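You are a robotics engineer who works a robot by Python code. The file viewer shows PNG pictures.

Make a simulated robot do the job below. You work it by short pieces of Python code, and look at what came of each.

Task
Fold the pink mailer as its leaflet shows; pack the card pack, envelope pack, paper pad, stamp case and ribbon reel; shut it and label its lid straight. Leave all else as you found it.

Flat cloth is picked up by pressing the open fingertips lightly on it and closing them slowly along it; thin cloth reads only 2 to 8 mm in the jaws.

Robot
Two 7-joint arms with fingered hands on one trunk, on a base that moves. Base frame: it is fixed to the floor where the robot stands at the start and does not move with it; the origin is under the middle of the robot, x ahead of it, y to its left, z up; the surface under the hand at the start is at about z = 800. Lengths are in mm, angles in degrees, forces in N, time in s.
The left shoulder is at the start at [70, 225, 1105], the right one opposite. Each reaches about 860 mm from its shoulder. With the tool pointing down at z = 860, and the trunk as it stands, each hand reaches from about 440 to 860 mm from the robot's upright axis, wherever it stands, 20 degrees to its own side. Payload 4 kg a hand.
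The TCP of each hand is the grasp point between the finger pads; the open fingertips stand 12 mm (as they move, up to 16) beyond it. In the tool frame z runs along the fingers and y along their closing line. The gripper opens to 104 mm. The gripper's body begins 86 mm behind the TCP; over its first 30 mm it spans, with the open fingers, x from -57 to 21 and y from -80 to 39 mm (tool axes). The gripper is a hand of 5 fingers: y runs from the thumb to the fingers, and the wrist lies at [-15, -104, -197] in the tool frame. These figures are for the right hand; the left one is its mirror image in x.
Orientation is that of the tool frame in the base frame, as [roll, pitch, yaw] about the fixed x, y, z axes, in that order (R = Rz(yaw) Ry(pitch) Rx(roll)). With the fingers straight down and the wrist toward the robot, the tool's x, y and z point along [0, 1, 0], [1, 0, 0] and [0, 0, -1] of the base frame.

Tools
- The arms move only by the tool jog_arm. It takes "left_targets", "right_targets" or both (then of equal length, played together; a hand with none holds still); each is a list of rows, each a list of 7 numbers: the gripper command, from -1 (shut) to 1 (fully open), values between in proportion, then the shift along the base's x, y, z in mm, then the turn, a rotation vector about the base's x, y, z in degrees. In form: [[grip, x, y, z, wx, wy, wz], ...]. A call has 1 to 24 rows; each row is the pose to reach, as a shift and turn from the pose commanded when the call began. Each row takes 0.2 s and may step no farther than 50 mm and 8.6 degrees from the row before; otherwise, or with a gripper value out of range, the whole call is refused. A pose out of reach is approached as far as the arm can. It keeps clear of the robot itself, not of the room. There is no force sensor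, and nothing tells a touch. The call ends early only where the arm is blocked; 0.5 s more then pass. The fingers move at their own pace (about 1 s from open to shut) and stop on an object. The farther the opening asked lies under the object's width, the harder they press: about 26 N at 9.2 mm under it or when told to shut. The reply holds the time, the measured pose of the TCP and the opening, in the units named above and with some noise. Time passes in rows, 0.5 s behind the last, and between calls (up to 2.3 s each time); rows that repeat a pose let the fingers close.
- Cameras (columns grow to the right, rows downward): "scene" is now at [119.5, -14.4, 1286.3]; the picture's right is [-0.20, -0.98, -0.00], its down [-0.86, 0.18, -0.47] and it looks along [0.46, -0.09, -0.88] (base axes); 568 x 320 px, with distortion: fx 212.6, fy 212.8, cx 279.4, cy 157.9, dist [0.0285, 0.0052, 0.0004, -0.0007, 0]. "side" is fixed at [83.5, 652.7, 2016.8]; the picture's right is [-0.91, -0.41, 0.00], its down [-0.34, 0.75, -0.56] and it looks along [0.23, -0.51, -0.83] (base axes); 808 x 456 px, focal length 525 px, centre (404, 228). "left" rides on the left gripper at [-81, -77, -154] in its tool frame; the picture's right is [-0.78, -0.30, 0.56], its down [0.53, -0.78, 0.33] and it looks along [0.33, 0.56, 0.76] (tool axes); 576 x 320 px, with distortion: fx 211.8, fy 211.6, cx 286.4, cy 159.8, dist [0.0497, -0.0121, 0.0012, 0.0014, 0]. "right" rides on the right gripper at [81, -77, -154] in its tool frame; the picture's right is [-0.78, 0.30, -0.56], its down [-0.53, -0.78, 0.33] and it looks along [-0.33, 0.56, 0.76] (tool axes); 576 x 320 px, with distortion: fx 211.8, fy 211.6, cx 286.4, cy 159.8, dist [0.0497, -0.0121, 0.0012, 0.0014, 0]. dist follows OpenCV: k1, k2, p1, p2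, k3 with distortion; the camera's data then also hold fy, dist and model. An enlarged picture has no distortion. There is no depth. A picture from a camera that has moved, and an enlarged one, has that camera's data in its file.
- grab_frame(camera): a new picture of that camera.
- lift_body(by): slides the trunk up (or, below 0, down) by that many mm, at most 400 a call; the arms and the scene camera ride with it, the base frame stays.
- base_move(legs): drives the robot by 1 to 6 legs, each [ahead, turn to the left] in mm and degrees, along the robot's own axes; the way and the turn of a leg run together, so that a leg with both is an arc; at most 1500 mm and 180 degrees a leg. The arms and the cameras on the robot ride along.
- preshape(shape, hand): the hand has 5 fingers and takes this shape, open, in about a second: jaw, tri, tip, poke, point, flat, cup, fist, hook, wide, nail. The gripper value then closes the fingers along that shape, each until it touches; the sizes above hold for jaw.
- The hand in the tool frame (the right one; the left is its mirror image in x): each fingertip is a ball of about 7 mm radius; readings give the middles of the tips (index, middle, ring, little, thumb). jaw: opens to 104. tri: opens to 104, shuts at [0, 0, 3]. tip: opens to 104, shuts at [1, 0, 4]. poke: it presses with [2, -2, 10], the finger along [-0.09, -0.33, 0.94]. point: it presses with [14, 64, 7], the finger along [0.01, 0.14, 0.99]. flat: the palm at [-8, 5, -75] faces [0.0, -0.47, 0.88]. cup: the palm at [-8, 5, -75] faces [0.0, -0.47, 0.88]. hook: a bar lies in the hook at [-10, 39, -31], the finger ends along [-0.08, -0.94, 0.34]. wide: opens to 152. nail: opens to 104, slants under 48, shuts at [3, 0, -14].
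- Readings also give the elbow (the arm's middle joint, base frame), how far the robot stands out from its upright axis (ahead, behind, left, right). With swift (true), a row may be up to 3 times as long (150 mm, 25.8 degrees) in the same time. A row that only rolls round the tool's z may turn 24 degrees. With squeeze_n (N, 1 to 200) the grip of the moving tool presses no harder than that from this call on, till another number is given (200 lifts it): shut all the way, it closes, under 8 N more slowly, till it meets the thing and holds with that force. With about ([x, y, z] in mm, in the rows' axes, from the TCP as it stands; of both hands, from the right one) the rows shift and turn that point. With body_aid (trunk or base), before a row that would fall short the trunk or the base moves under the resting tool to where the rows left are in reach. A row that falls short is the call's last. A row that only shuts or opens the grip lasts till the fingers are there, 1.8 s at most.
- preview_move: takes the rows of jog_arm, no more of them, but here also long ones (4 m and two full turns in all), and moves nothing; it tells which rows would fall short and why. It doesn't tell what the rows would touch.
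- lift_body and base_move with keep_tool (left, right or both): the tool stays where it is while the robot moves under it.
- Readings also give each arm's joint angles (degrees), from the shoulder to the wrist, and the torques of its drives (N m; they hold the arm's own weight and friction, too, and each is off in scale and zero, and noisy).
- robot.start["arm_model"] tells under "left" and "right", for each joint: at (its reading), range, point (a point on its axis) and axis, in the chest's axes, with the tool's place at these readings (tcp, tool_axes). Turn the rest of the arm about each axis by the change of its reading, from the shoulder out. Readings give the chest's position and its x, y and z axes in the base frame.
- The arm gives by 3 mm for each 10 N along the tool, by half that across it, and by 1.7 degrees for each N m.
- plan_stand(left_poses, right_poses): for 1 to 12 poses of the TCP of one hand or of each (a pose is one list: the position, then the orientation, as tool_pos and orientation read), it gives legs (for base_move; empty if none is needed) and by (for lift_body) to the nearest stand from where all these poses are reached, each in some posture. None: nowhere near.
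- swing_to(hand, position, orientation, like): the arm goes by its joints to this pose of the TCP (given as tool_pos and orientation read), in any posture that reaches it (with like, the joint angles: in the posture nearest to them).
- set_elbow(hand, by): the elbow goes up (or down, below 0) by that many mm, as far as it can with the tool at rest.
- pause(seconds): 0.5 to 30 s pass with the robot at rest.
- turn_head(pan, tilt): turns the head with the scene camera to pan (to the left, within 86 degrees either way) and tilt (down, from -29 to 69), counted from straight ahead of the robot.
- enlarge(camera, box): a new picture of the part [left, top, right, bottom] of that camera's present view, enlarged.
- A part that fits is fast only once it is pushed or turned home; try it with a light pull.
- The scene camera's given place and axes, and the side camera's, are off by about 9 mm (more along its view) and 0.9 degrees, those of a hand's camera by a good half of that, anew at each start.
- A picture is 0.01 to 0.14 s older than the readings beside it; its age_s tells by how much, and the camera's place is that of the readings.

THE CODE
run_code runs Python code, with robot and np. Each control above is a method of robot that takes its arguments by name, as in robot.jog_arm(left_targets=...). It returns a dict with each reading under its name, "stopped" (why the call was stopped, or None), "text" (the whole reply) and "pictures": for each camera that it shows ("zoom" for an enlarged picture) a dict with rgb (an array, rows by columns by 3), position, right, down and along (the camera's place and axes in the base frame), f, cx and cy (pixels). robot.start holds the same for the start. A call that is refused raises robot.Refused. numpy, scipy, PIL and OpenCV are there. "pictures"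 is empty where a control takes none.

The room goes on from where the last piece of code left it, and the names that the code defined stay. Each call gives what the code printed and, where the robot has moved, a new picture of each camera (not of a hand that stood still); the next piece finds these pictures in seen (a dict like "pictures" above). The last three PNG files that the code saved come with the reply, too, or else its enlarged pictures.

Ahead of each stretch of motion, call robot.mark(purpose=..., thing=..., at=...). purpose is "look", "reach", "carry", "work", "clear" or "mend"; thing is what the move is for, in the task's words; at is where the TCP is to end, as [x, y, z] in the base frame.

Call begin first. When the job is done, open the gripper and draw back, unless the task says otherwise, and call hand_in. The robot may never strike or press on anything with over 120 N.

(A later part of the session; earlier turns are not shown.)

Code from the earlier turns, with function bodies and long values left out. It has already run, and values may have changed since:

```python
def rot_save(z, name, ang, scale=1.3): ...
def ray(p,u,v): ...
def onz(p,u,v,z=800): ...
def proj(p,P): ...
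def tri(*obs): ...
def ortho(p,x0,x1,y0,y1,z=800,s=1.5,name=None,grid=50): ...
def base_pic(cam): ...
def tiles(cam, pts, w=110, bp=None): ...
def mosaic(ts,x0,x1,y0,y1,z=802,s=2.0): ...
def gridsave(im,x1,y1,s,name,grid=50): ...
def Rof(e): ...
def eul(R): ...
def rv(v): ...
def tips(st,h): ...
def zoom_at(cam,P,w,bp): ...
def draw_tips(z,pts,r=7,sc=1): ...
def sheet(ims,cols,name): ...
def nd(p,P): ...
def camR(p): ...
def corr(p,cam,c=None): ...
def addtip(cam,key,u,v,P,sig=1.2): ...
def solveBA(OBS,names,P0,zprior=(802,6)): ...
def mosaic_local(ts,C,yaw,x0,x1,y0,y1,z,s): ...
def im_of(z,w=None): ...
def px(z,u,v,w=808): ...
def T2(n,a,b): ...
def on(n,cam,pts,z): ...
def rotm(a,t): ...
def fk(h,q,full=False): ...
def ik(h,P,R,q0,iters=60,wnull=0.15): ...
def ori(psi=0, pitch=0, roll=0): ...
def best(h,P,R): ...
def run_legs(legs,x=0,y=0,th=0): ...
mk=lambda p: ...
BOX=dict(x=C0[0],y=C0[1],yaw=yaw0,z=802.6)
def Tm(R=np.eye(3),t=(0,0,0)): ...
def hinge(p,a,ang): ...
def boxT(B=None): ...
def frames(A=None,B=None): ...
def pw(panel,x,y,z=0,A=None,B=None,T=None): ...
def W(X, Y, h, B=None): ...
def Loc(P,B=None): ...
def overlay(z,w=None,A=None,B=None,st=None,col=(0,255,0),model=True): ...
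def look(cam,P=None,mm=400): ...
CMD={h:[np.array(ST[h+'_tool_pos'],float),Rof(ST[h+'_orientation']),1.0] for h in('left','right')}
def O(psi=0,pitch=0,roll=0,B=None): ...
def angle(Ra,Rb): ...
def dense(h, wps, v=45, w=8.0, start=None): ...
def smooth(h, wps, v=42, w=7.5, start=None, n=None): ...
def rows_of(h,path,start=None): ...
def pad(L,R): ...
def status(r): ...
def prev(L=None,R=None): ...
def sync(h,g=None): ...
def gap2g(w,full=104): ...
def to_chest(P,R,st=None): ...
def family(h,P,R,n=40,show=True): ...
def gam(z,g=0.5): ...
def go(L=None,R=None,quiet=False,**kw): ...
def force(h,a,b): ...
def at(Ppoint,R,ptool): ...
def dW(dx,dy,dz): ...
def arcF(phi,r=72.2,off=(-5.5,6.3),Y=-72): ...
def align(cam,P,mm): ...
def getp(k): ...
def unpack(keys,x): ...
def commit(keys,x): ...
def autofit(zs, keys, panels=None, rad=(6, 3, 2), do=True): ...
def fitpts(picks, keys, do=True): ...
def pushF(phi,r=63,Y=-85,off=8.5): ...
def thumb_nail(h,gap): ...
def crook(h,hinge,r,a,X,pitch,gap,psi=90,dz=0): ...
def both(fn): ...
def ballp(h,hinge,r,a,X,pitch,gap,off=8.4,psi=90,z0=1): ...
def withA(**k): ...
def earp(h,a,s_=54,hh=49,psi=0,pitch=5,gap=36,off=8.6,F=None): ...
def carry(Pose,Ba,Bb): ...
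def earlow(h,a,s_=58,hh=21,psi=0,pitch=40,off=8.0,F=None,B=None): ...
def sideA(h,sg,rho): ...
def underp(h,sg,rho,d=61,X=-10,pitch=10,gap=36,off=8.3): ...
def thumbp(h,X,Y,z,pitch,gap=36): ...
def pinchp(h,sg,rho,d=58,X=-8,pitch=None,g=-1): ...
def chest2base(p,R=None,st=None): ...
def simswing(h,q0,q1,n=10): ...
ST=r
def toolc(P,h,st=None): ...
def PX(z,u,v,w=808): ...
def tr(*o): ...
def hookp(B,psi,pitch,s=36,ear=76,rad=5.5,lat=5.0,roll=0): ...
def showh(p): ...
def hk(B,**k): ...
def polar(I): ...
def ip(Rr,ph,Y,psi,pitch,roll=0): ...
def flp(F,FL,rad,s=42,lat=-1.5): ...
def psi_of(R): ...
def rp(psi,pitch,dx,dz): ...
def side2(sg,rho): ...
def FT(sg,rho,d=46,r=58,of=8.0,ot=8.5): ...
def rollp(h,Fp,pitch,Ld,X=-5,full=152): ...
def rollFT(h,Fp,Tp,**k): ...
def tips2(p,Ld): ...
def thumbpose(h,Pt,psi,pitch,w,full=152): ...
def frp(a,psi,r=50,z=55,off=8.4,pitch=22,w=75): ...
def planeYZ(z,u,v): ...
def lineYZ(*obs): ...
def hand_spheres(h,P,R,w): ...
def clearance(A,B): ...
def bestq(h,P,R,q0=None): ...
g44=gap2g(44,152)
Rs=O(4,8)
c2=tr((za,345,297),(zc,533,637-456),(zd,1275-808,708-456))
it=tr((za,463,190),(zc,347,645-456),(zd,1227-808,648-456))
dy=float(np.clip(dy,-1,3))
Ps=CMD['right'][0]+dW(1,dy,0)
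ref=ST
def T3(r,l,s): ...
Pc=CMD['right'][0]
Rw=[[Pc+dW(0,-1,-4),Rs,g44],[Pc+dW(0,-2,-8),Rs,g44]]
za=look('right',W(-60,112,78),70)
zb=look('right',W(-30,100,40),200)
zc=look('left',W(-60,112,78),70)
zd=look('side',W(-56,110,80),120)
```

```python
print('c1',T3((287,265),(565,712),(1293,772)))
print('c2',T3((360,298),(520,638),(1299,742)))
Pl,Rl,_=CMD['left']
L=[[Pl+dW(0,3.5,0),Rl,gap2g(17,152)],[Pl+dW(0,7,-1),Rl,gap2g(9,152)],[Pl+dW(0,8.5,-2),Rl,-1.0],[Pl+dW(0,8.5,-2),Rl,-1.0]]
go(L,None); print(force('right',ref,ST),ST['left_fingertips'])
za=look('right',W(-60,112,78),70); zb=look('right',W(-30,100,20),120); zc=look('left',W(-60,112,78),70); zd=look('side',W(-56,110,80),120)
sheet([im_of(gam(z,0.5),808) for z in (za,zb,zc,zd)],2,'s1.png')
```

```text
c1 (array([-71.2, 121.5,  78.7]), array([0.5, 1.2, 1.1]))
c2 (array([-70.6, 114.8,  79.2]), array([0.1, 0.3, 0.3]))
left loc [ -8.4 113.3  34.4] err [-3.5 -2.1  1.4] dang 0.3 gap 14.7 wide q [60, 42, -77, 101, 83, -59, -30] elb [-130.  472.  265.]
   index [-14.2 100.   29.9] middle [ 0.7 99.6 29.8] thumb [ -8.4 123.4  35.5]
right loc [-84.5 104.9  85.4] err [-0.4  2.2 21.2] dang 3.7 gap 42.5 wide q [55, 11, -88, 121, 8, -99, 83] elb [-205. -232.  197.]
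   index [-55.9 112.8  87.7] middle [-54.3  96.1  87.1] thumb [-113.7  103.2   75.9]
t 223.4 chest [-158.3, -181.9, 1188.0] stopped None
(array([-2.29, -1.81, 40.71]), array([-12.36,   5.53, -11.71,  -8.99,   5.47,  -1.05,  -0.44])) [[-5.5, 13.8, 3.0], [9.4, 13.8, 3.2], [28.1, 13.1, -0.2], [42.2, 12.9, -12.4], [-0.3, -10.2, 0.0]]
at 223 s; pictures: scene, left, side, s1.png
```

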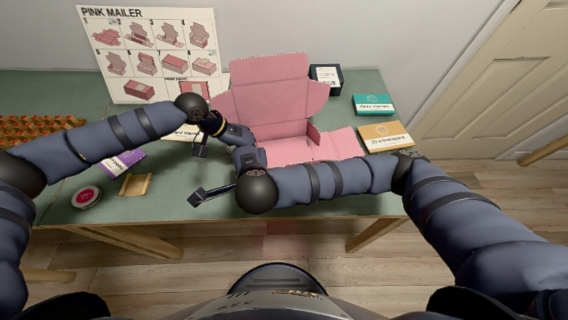

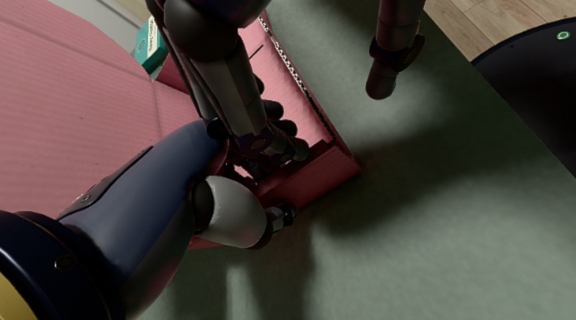

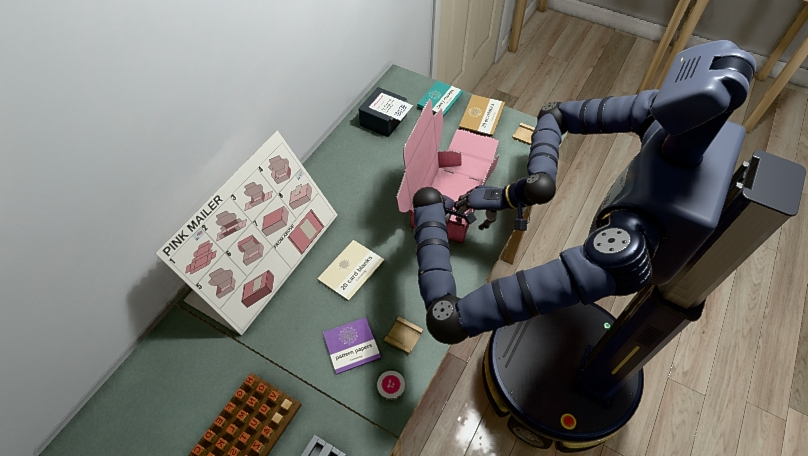

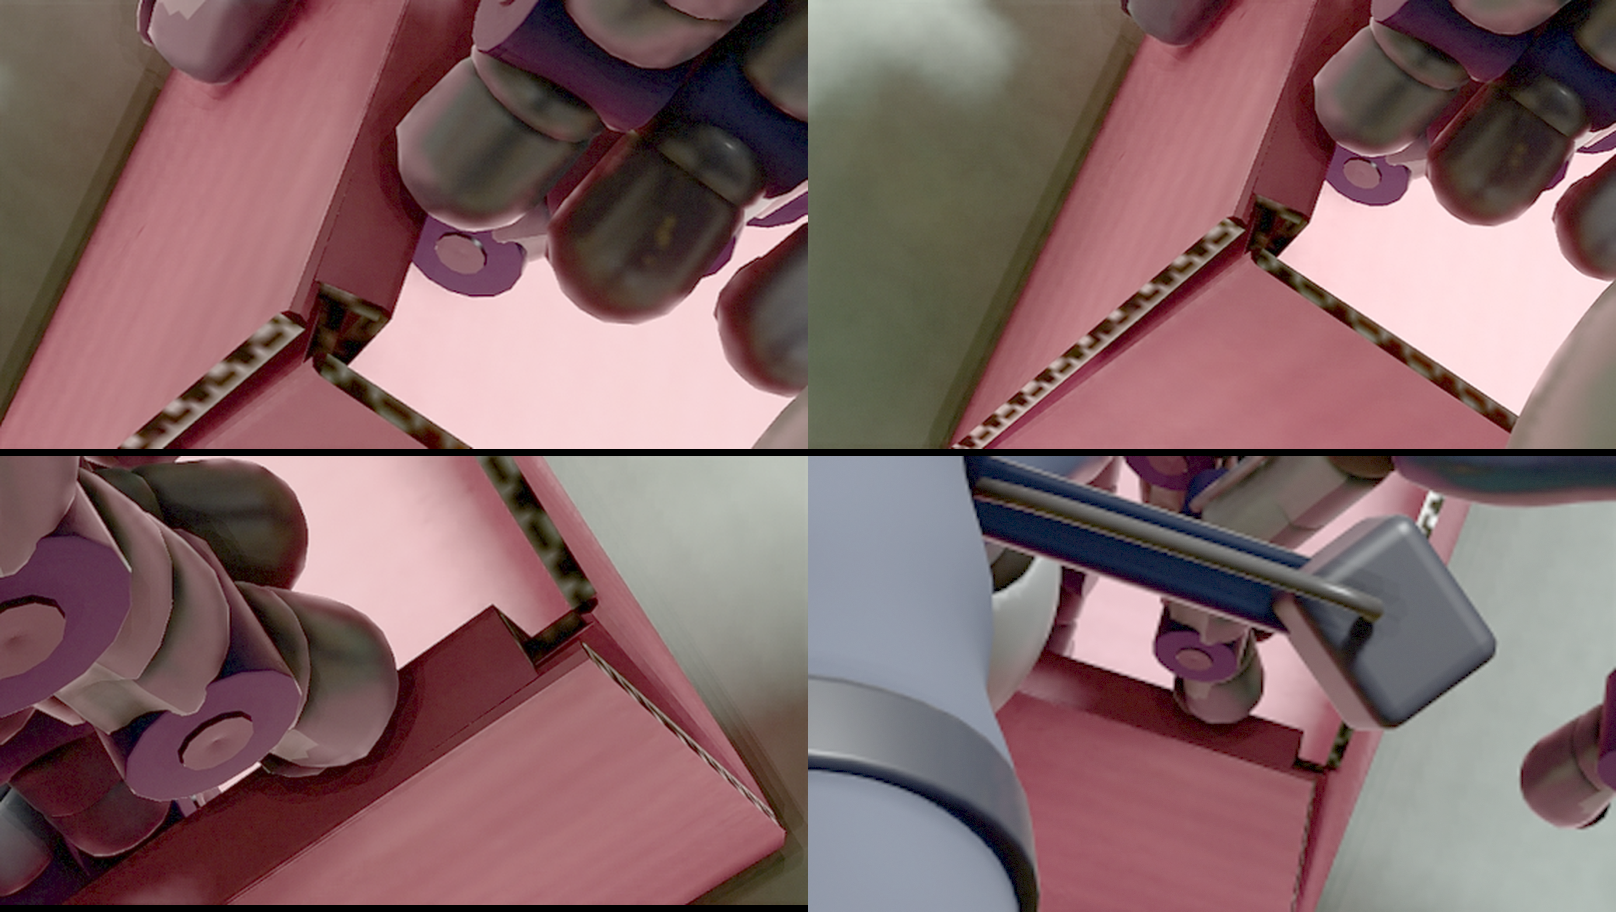

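```python
def onX(z,u,v,X):
    o,d=planeYZ(z,u,v); t=(X-o[0])/d[0]; return np.round(o+t*d,1)
print('c1',T3((318,283),(537,672),(1293,763)))
print('c2',T3((391,315),(493,605),(1304,731)))
z5=look('right',W(-70,110,70),45); z6=look('scene',W(45,100,10),110); z7=look('left',W(20,95,20),120); z8=look('right',W(30,100,10),120)
sheet([im_of(gam(z,0.45),808) for z in (z5,z6,z7,z8)],2,'s1.png')
print(onX(za,388,324,-70.6),onX(za,354,361,-70.1))
```

```text
c1 (array([-70.5, 117.8,  77.4]), array([0.2, 0.7, 0.6]))
c2 (array([-70.3, 111.4,  78.9]), array([0.1, 0.8, 0.8]))
[-70.6 111.1  78.1] [-70.1 109.9  71. ]
at 223 s; pictures: s1.png
```

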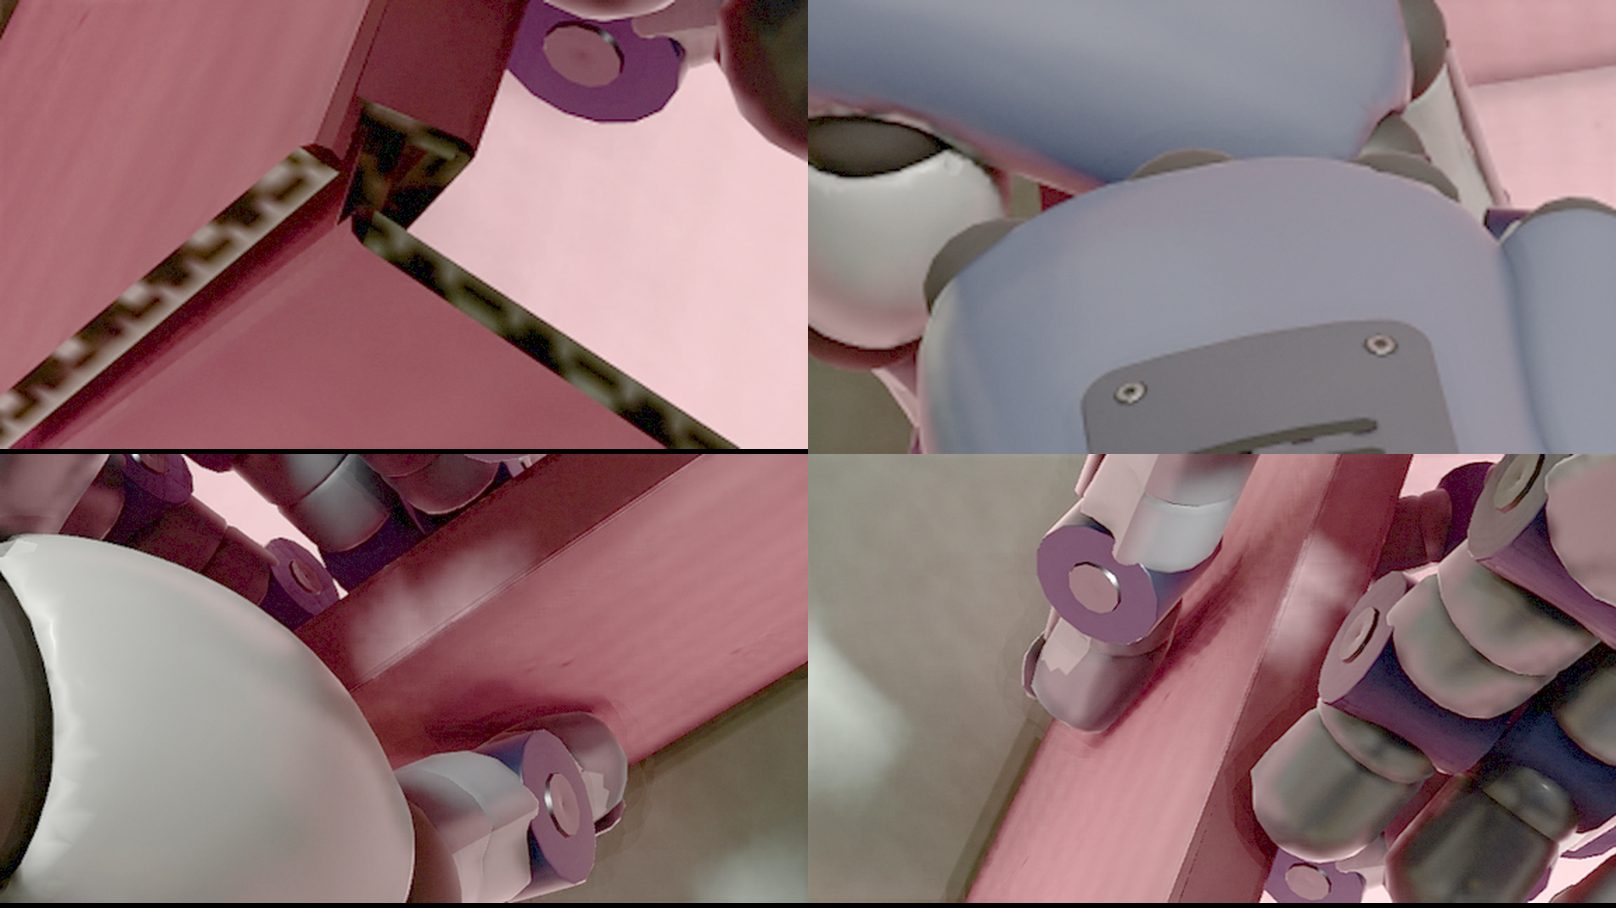

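```python
Pl,Rl,_=CMD['left']; Pc=CMD['right'][0]
L=[[Pl+dW(0,1,0),Rl,-1.0],[Pl+dW(0,2.5,-1.5),O(-91.4,-8),-1.0],[Pl+dW(0,3.5,-3),O(-91.4,-9),-1.0]]
print(psi_of(Rl))
Rw=[[Pc+dW(0,0.5,3),Rs,g44],[Pc+dW(0,1,6),Rs,g44],[Pc+dW(0,1,6),Rs,g44]]
go(L,Rw); print(force('right',ref,ST),ST['left_fingertips'])
za=look('right',W(-60,112,78),70); z5=look('right',W(-70,110,70),45); zc=look('left',W(-60,112,78),70); zd=look('side',W(-56,110,80),120)
sheet([im_of(gam(z,0.5),808) for z in (za,z5,zc,zd)],2,'s1.png')
```

```text
(np.float64(-91.39545980178058), np.float64(-6.0))
left loc [ -7.  115.7  32.7] err [-2.2 -3.1  2.7] dang 0.8 gap 14.5 wide q [61, 41, -78, 100, 81, -61, -28] elb [-127.  467.  266.]
   index [-14.6 102.   28. ] middle [  2.1 102.3  27.6] thumb [ -7.1 125.8  34.2]
right loc [-83.9 105.1  83.8] err [ 0.2  1.4 13.6] dang 2.9 gap 44.0 wide q [55, 11, -88, 121, 9, -100, 82] elb [-202. -224.  198.]
   index [-55.2 114.1  85.6] middle [-53.7  96.2  85.2] thumb [-113.2  103.4   74.7]
t 224.3 chest [-156.6, -182.2, 1187.5] stopped None
(array([-1.39, -1.69, 30.6 ]), array([-9.68,  3.76, -8.42, -6.74,  4.16, -0.72, -0.39])) [[-7.3, 14.4, 2.7], [9.4, 13.8, 3.2], [26.5, 12.9, -0.1], [42.2, 12.9, -12.4], [-0.3, -10.2, 0.0]]
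at 224 s; pictures: scene, side, s1.png
```

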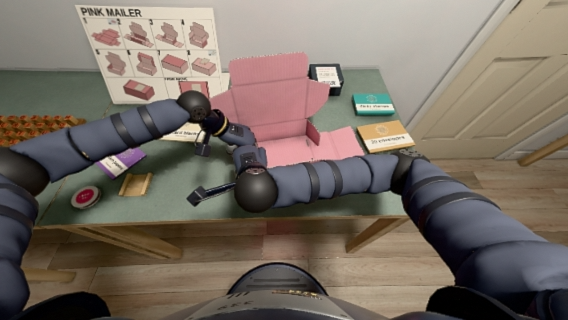

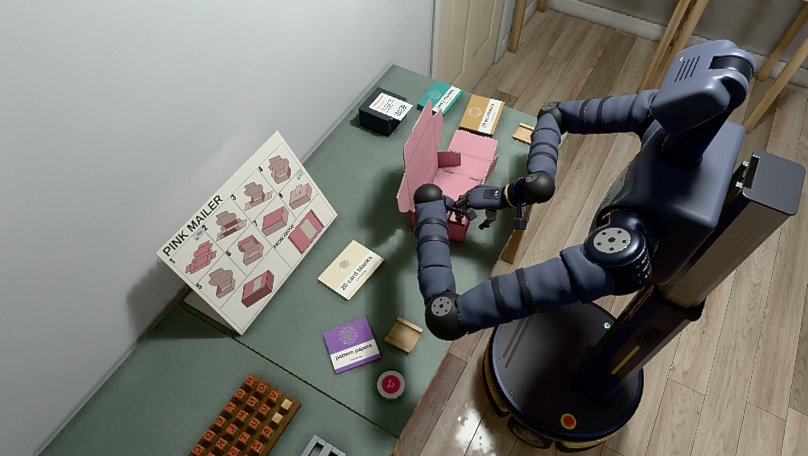

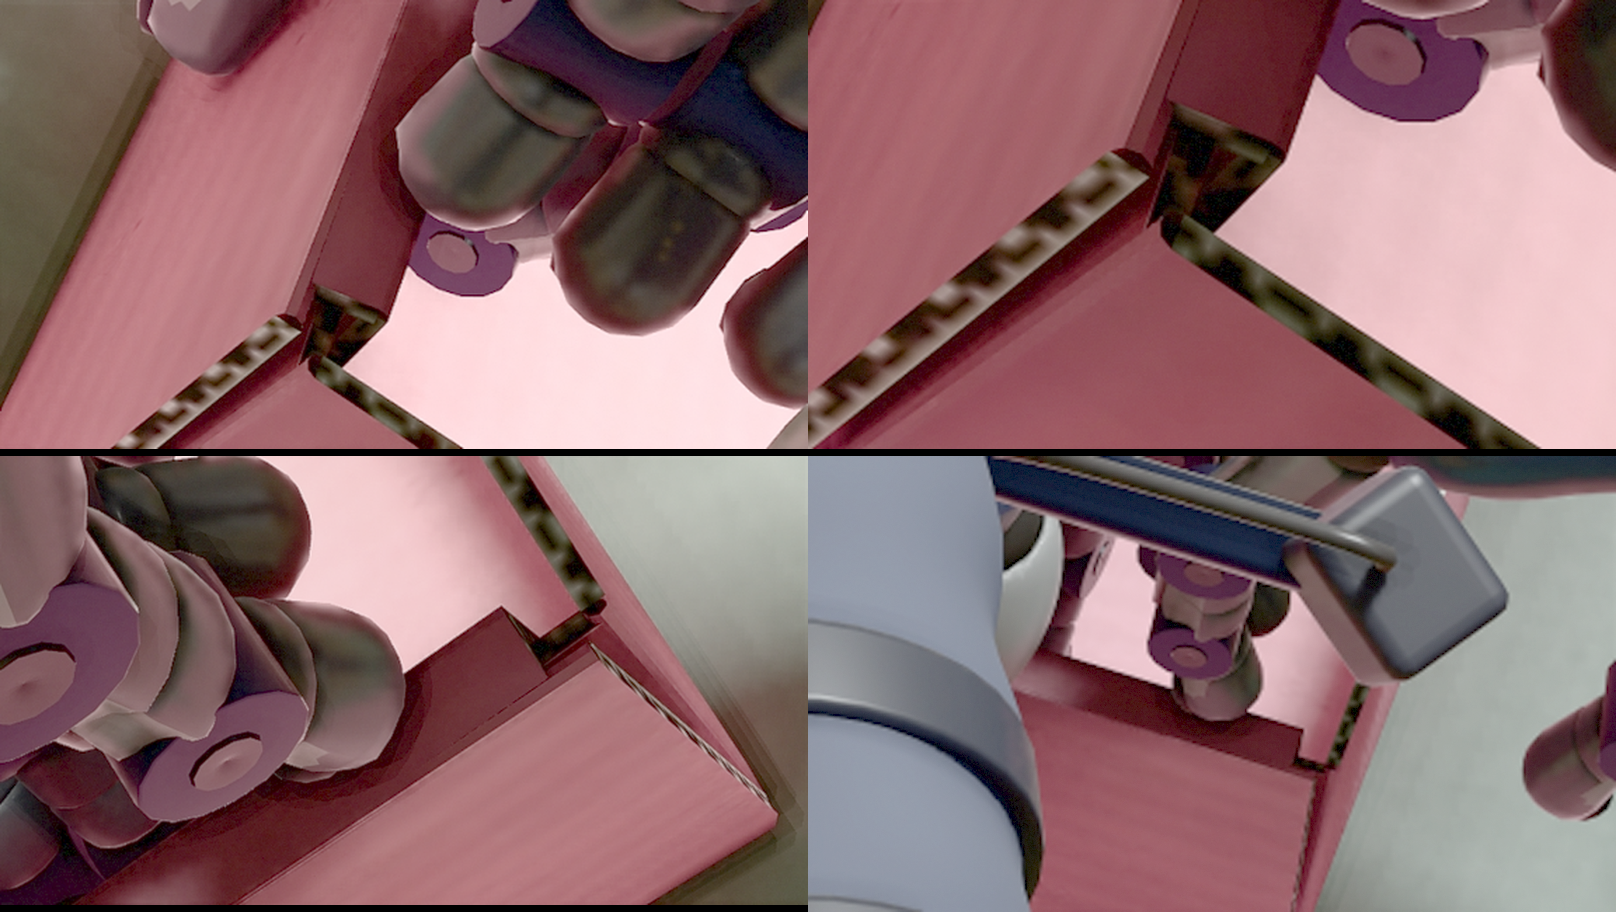

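```python
im=im_of(gam(z5,0.45),1616).crop((560,160,1100,560)).resize((1350,1000)); im.save('s2.png')
def e(u,v): return ((560+u/2.5)/2,(160+v/2.5)/2)
a=onX(z5,1284-808,163,-70.4); b=onX(z5,1225-808,229,-70.05); print(a,b,np.degrees(np.arctan2(a[1]-b[1],a[2]-b[2])))
a=onX(z5,1149-808,176,-74.6); b=onX(z5,830-808,435,-74.6); print(a,b,np.degrees(np.arctan2(a[1]-b[1],a[2]-b[2])))
print('c1',T3((315,285),(548,676),(1293,762)))
print('c2',T3((388,320),(501,607),(1303,731)))
```

```text
[-70.4 111.   78.3] [-70.  109.7  70.5] 9.4623222080256
[-74.6 117.1  76.1] [-74.6 116.3  39.6] 1.2555968740258607
c1 (array([-70.8, 118.2,  77.7]), array([0.2, 0.6, 0.4]))
c2 (array([-70.4, 111.4,  78.5]), array([0.3, 0.2, 0.5]))
at 224 s; pictures: s2.png
```

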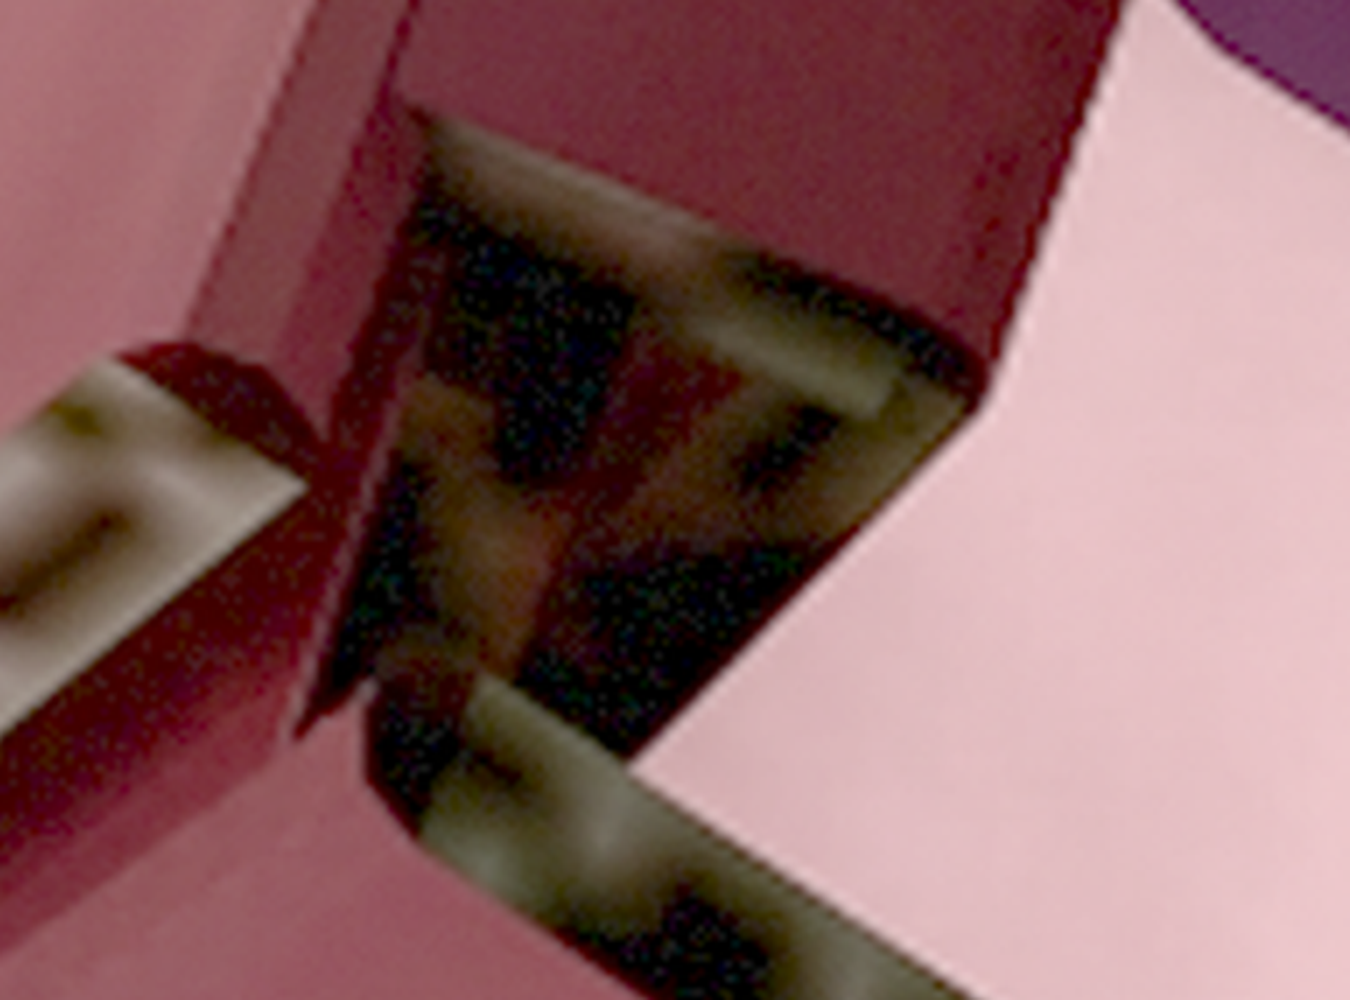

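```python
def pj(z,P):
    q=proj(z,P); return np.array(q[:2],float).ravel()
for al in (-2,0,2,4,6,8,10):
    A=W(-70.4,110.6,78); B_=W(-70.4+0.041*8,110.6-8*np.sin(np.radians(al)),78-8*np.cos(np.radians(al)))
    d=pj(z5,B_)-pj(z5,A); print(al,round(np.degrees(np.arctan2(d[1],d[0])),1))
A=W(-74.6,117.1,76); d=pj(z5,W(-74.6,117.1,66))-pj(z5,A); print('outer',np.degrees(np.arctan2(d[1],d[0])))
print('meas inner',np.degrees(np.arctan2(365,-353)),'outer',np.degrees(np.arctan2(248,-305)))
r=robot.pause(seconds=0.5); ST=r; print(r['left_fingertips'],r['left_finger_gap'])
```

```text
-2 148.0
0 145.4
2 142.7
4 139.9
6 137.0
8 134.1
10 131.0
outer 142.77457033157015
meas inner 134.0424995156687 outer 140.88493092982583
[[-7.3, 14.4, 2.7], [9.4, 13.8, 3.2], [26.5, 12.9, -0.1], [42.2, 12.9, -12.4], [-0.3, -10.2, 0.0]] 14.5
at 225 s; pictures: scene, side
```

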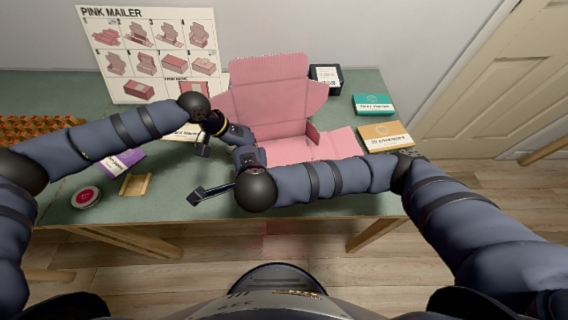

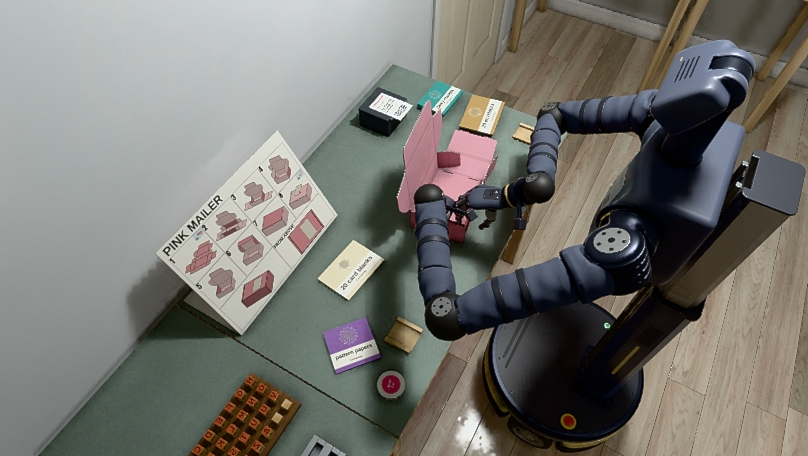

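```python
Pl,Rl,_=CMD['left']; Pc=CMD['right'][0]
L=[[Pl+dW(0,-1,1),Rl,-1.0],[Pl+dW(0,-2,2),Rl,-1.0],[Pl+dW(0,-2,2),Rl,-1.0]]
Rw=[[Pc+dW(0,0.5,4),Rs,g44],[Pc+dW(0,1,7),Rs,g44],[Pc+dW(0,1,7),Rs,g44]]
go(L,Rw,squeeze_n=60); print(force('right',ref,ST),ST['left_fingertips'])
za=look('right',W(-60,112,78),70); z5=look('right',W(-70,110,70),45); zc=look('left',W(-60,112,78),70); zd=look('side',W(-56,110,80),120)
sheet([im_of(gam(z,0.5),808) for z in (za,z5,zc,zd)],2,'s1.png')
```

```text
left loc [ -5.7 117.6  34.3] err [-0.9  0.8  2.3] dang 0.4 gap 14.4 wide q [62, 41, -78, 101, 81, -62, -28] elb [-128.  469.  266.]
   index [-13.3 104.   29.4] middle [  4.8 104.1  29.3] thumb [ -5.8 127.7  35.8]
right loc [-83.1 105.5  85.8] err [1.  0.7 8.6] dang 1.7 gap 42.8 wide q [55, 11, -87, 121, 10, -100, 82] elb [-201. -225.  201.]
   index [-54.2 113.9  86.4] middle [-52.9  96.6  86.6] thumb [-112.6  103.7   77.3]
t 225.8 chest [-157.0, -181.5, 1187.2] stopped None
(array([ 0.36, -1.02, 17.93]), array([-5.71,  1.5 , -5.43, -3.71,  2.54, -0.45, -0.23])) [[-7.3, 14.4, 2.7], [10.8, 13.9, 3.0], [27.2, 12.0, -0.1], [42.2, 12.9, -12.4], [-0.3, -10.2, 0.0]]
at 226 s; pictures: scene, side, s1.png
```

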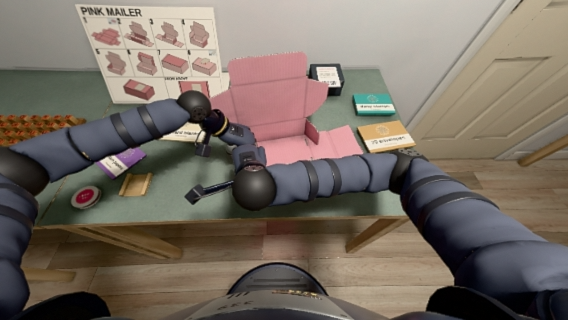

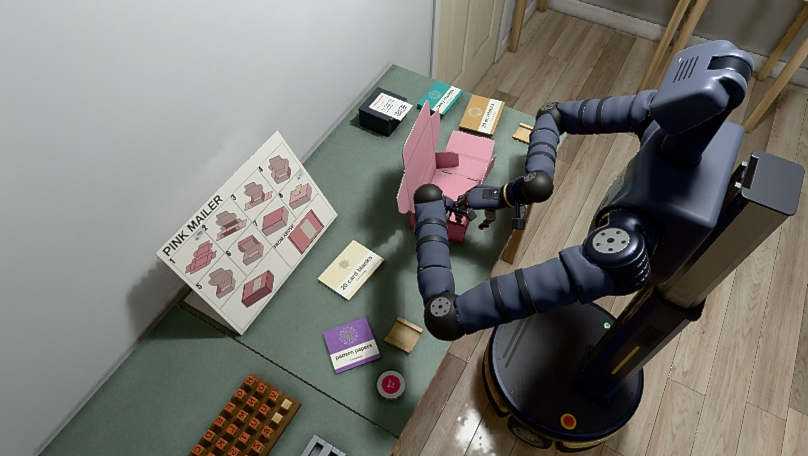

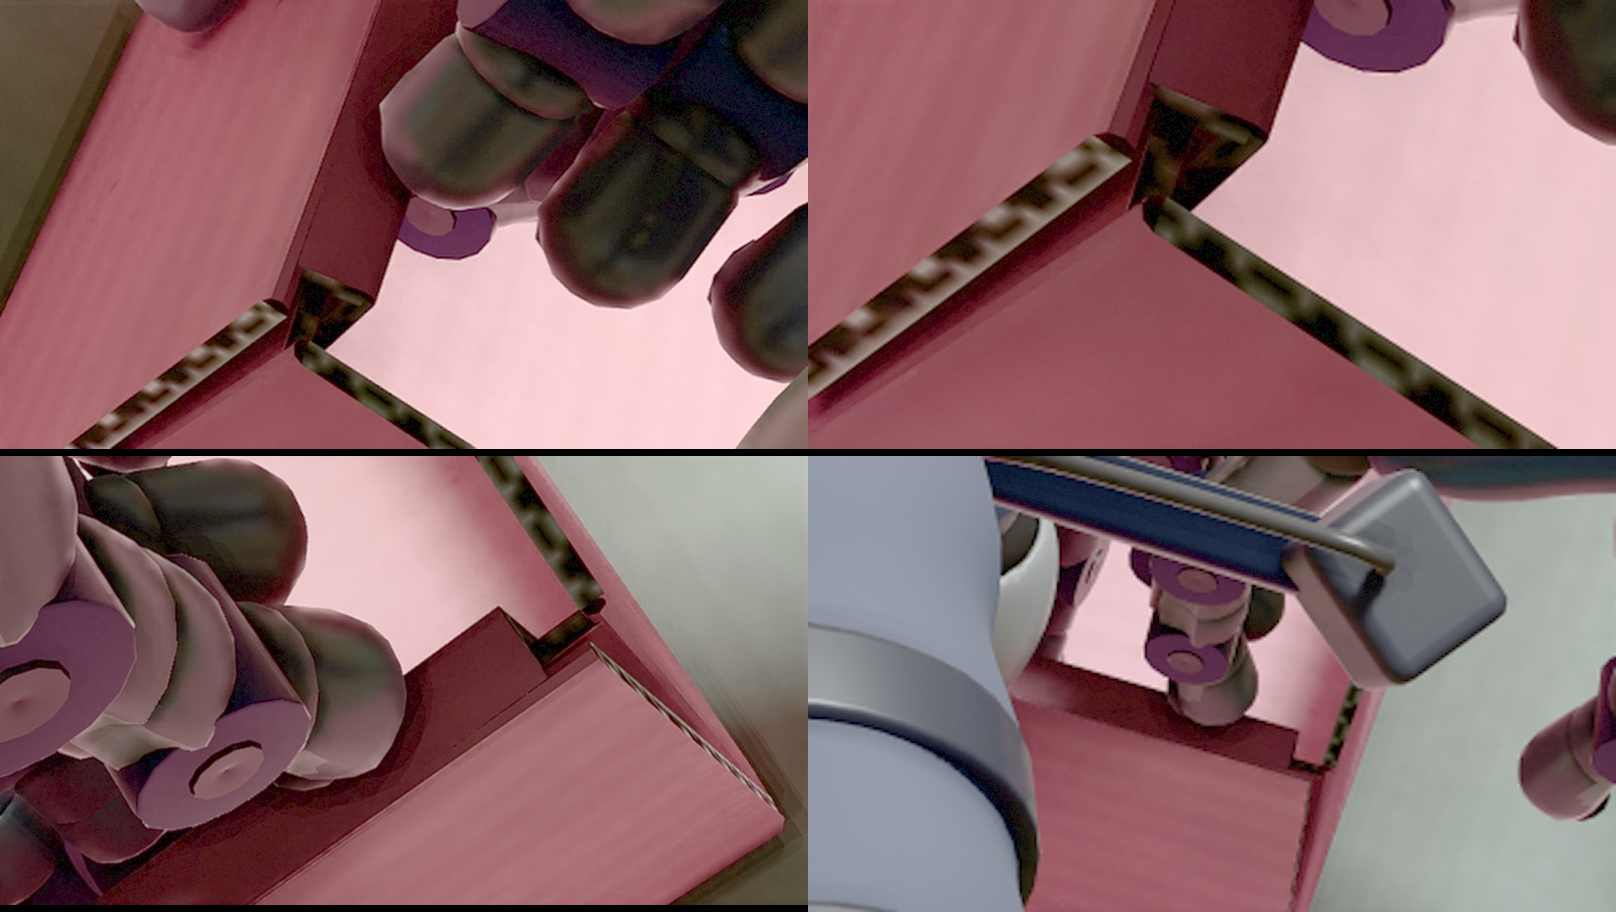

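```python
Pl,Rl,_=CMD['left']; Pc=CMD['right'][0]
L=[[Pl+dW(0,0,-2),Rl,-1.0],[Pl+dW(0,0,-5),Rl,-1.0]]
Rw=[[Pc+dW(0,-1,-7),Rs,g44],[Pc+dW(0,-2,-13),Rs,g44]]
go(L,Rw,squeeze_n=200); print(force('right',ref,ST),ST['left_fingertips'])
za=look('right',W(-60,112,78),70); z5=look('right',W(-70,110,70),45); zc=look('left',W(-60,112,78),70); zd=look('side',W(-56,110,80),120)
sheet([im_of(gam(z,0.5),808) for z in (za,z5,zc,zd)],2,'s1.png')
```

```text
left loc [ -6.4 115.9  32.1] err [-1.6 -0.9  5.1] dang 0.7 gap 14.6 wide q [61, 41, -78, 100, 80, -61, -28] elb [-128.  471.  265.]
   index [-12.6 104.1  27.2] middle [  4.5 103.   28. ] thumb [ -6.6 127.2  31.4]
right loc [-84.8 106.6  83.8] err [-0.6  3.8 19.6] dang 3.5 gap 44.6 wide q [54, 11, -88, 121, 8, -99, 82] elb [-207. -228.  197.]
   index [-54.1 114.7  86.9] middle [-54.5  97.8  85.4] thumb [-113.9  104.7   74.4]
t 226.6 chest [-160.4, -181.4, 1187.2] stopped None
(array([-0.86,  0.63, 37.1 ]), array([-12.2 ,   6.66, -11.07,  -8.04,   5.02,  -1.43,  -0.42])) [[-6.0, 12.6, 3.0], [11.2, 13.2, 2.3], [27.0, 10.9, 0.5], [42.2, 12.9, -12.4], [-0.5, -11.0, 2.4]]
at 227 s; pictures: scene, side, s1.png
```

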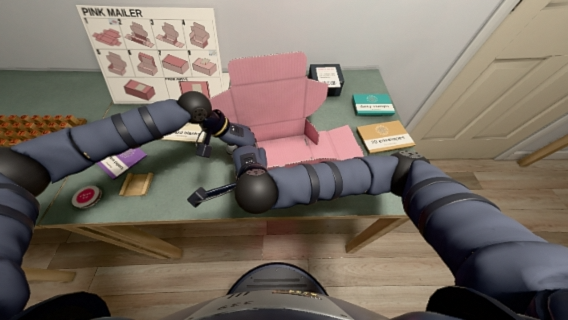

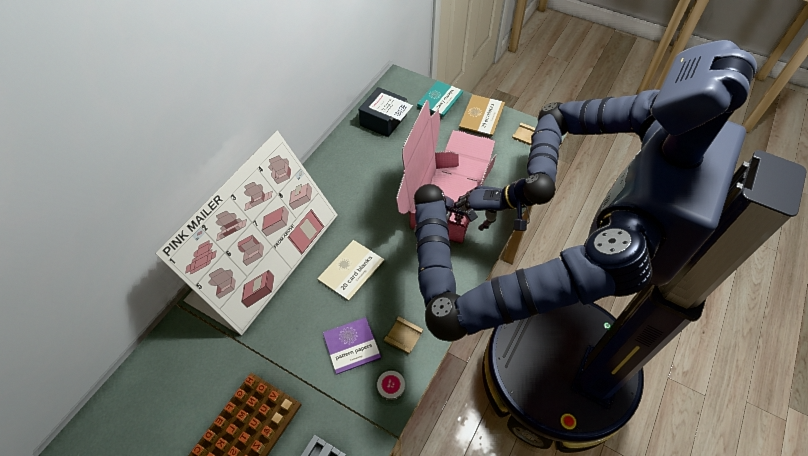

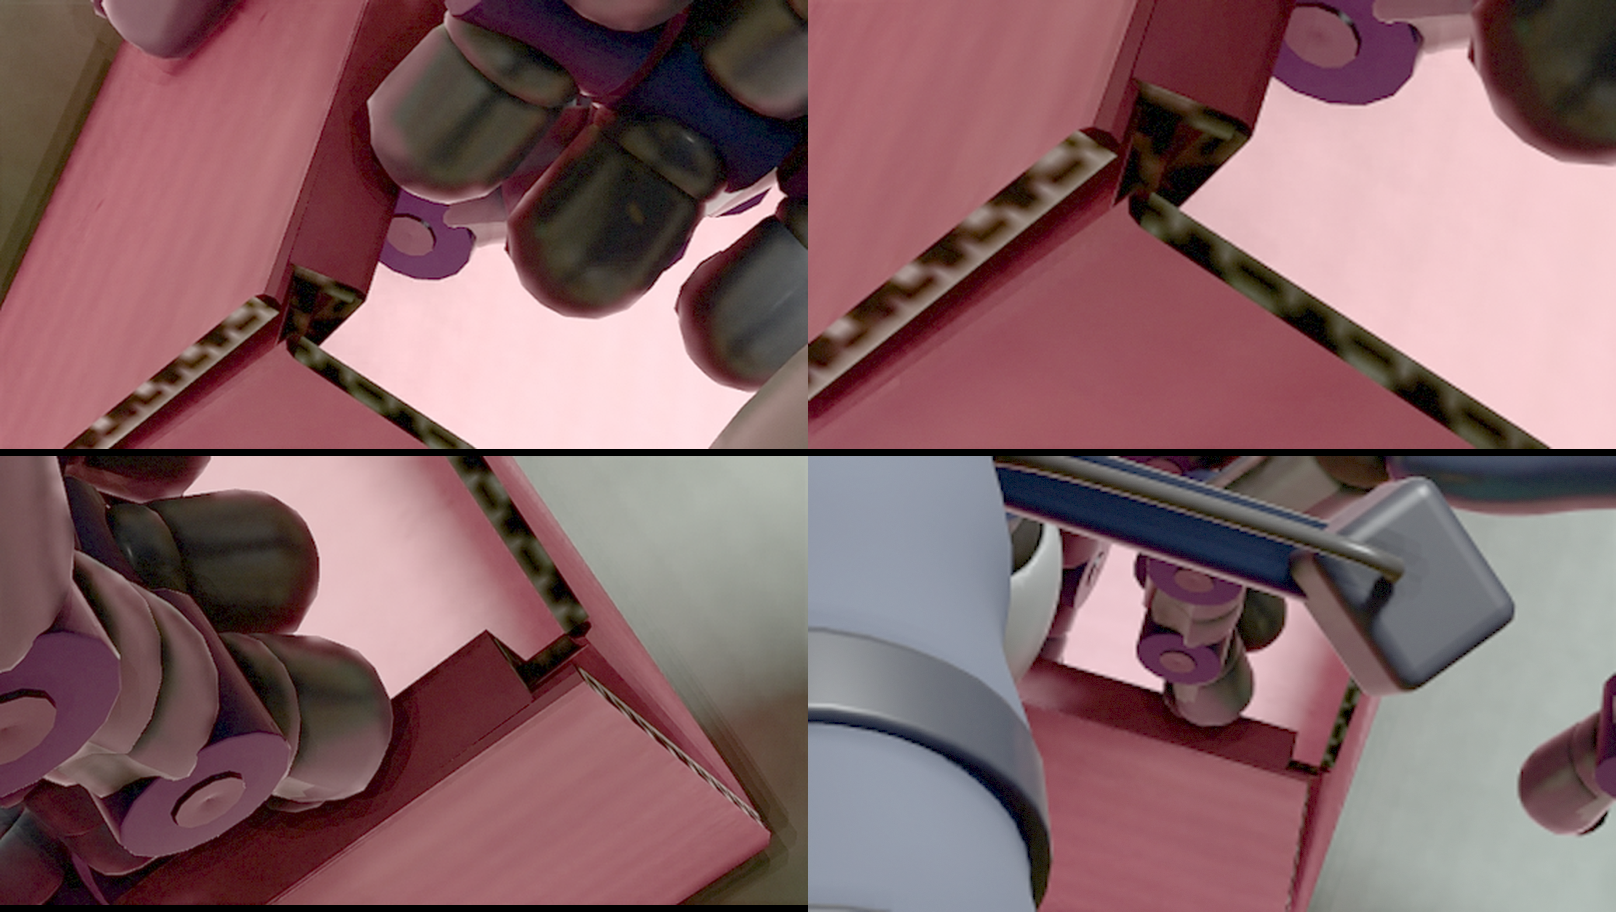

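```python
Pl,Rl,_=CMD['left']; Pc=CMD['right'][0]
g22=gap2g(24,152)
L=[[Pl,Rl,gap2g(15,152)],[Pl+dW(0,-1,2),Rl,g22],[Pl+dW(0,-1.5,5),Rl,g22]]
Rw=[[Pc,Rs,g44]]*3+[[Pc+dW(0,1.5,8),Rs,g44],[Pc+dW(0,3,15),Rs,g44],[Pc+dW(0,3.5,21),Rs,g44],[Pc+dW(0,3.5,28),Rs,g44]]
robot.mark(purpose='work',thing='pink mailer left inner wall',at=Rw[-1][0].tolist())
go(L,Rw); print(ST['left_fingertips'])
za=look('right',W(-60,112,78),70); z5=look('right',W(-30,105,40),160); zc=look('left',W(-60,112,78),70); zd=look('side',W(-56,110,80),120)
sheet([im_of(gam(z,0.5),808) for z in (za,z5,zc,zd)],2,'s1.png')
```

```text
left loc [ -5.3 115.   32. ] err [-0.4 -0.3  0. ] dang 0.3 gap 24.6 wide q [62, 41, -78, 101, 81, -62, -28] elb [-126.  468.  267.]
   index [-10.9  97.2  25. ] middle [ 5.3 96.1 25.1] thumb [ -4.8 136.   32.3]
right loc [-84.2 106.4  91.8] err [-0.   0.2 -0.4] dang 0.2 gap 42.2 wide q [55, 10, -85, 121, 12, -102, 80] elb [-202. -220.  199.]
   index [-58.6 114.1  91.3] middle [-53.9  97.5  91.9] thumb [-113.8  104.5   84. ]
t 228.5 chest [-153.4, -181.5, 1188.2] stopped None
[[-5.3, 18.8, 4.2], [11.0, 19.5, 4.0], [28.2, 20.2, 0.0], [41.8, 20.7, -12.0], [0.0, -20.8, 2.9]]
at 228 s; pictures: scene, right, left, side, s1.png
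```

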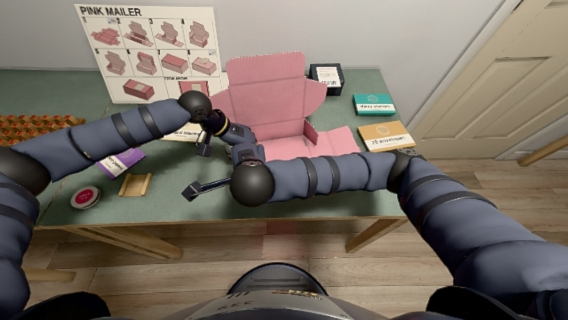

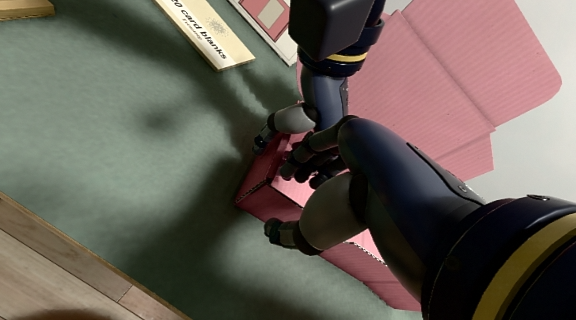

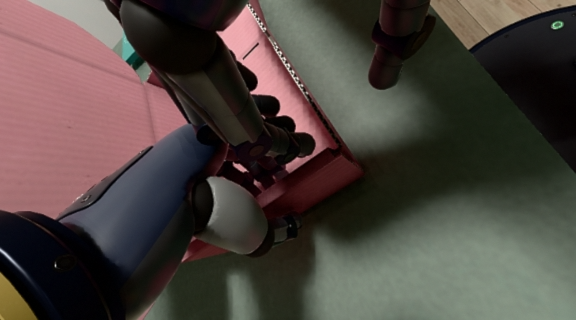

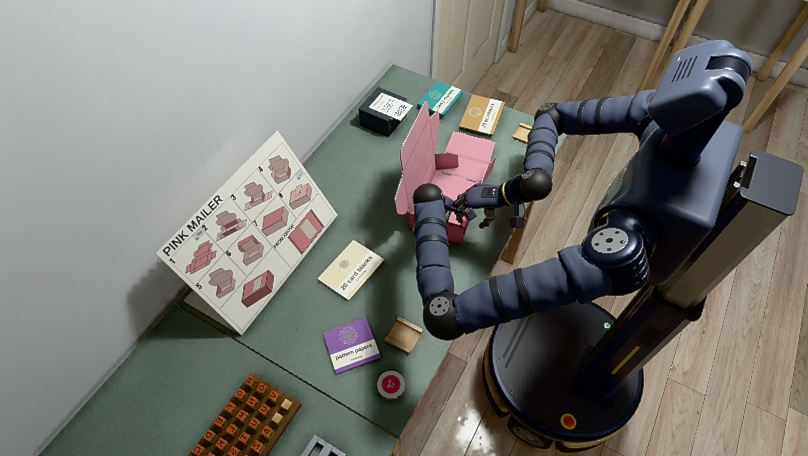

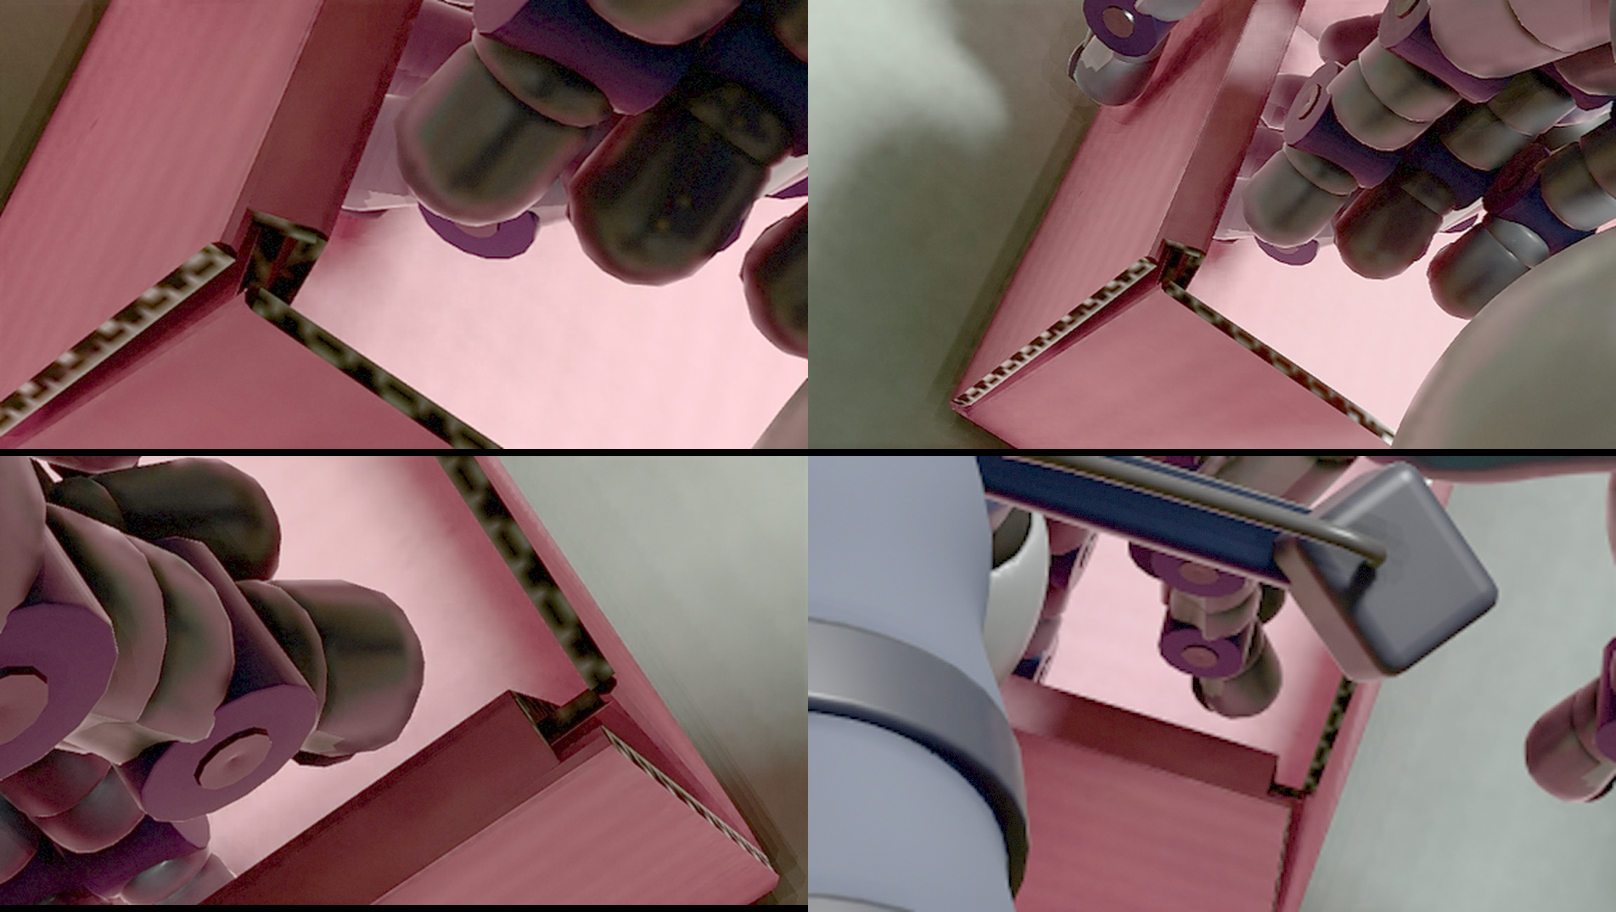

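```python
print('c1',T3((249,208),(553,758),(1268,787)))
print('c2',T3((328,238),(510,690),(1279,755)))
print('wall',T3((220,242),(600,730),(1290,805)))
print('base',Loc(tr((z5,952-808,404),(zc,778,880-456))[0]))
print(ST['left_fingertips'],ST['left_finger_gap'])
```

```text
c1 (array([-68.5, 125.8,  79.1]), array([1.2, 1. , 0.8]))
c2 (array([-68.4, 119.7,  81.1]), array([0.5, 0.8, 0.5]))
wall (array([-72.6, 126.4,  77.9]), array([1.2, 1.4, 0.6]))
base [-71.1  125.41   0.46]
[[-5.3, 18.8, 4.2], [11.0, 19.5, 4.0], [28.2, 20.2, 0.0], [41.8, 20.7, -12.0], [0.0, -20.8, 2.9]] 24.6
at 228 s; pictures: none, as the robot has not moved
```

```python
BOX['y']=-246.6+8.0; BOX['x']+=1.0
Pl,Rl,_=CMD['left']; Pc=CMD['right'][0]
print(Loc(Pl),Loc(Pc))
Rw=smooth('right',[(Pc+dW(0,-20,22),Rs,g44),(W(-88,-30,122),O(25,14),gap2g(60,152))],v=35)
L=[[Pl,Rl,CMD['left'][2]]]*2+[[Pl+dW(0,3,-1),Rl,gap2g(16,152)],[Pl+dW(0,5.5,-3),Rl,gap2g(8,152)],[Pl+dW(0,6,-5),Rl,-1.0],[Pl+dW(0,6,-7),Rl,-1.0]]
r=prev(L,Rw)
robot.mark(purpose='mend',thing='pink mailer left inner wall',at=L[-1][0].tolist())
go(L,Rw); print(ST['left_fingertips'])
za=look('scene',W(-10,100,5),90); zb=look('scene',W(0,60,40),400); zc=look('left',W(-70,110,70),80); zd=look('right',W(20,100,20),150)
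sheet([im_of(gam(z,0.6),808) for z in (za,zb,zc,zd)],2,'s2.png')
```

```text
[ -6.28 107.37  32.  ] [-85.57  98.32  92.18]
every row is in reach
left fingertips at the last pose, as now bent (base frame): [[327.0, -144.0, 818.0], [344.0, -143.0, 818.0], [361.0, -145.0, 822.0], [375.0, -147.0, 834.0], [331.0, -105.0, 826.0]]
right fingertips at the last pose, as now bent (base frame): [[279.0, -256.0, 925.0], [289.0, -269.0, 926.0], [298.0, -284.0, 930.0], [302.0, -298.0, 942.0], [234.0, -287.0, 912.0]]
left loc [ -7.1 112.3  27. ] err [-0.8 -1.1  2. ] dang 0.5 gap 13.9 wide q [61, 42, -78, 100, 81, -61, -29] elb [-133.  460.  266.]
   index [-11.  100.7  21.9] middle [  2.4 100.8  22.7] thumb [ -8.1 119.6  28. ]
right loc [-87.8 -32.8 121.6] err [ 0.2 -2.8 -0.4] dang 0.3 gap 58.8 wide q [58, 47, -81, 138, 22, -66, 60] elb [-300. -404.  264.]
   index [-57.3 -12.2 127.1] middle [-49.9 -28.  126.6] thumb [-120.5  -48.1  109.4]
t 230.7 chest [-155.7, -180.8, 1188.2] stopped None
[[-3.6, 12.3, 3.3], [9.8, 11.8, 2.6], [27.4, 11.2, -0.6], [43.4, 11.3, -11.4], [-1.2, -7.4, 0.1]]
at 231 s; pictures: scene, right, left, side, s2.png
```

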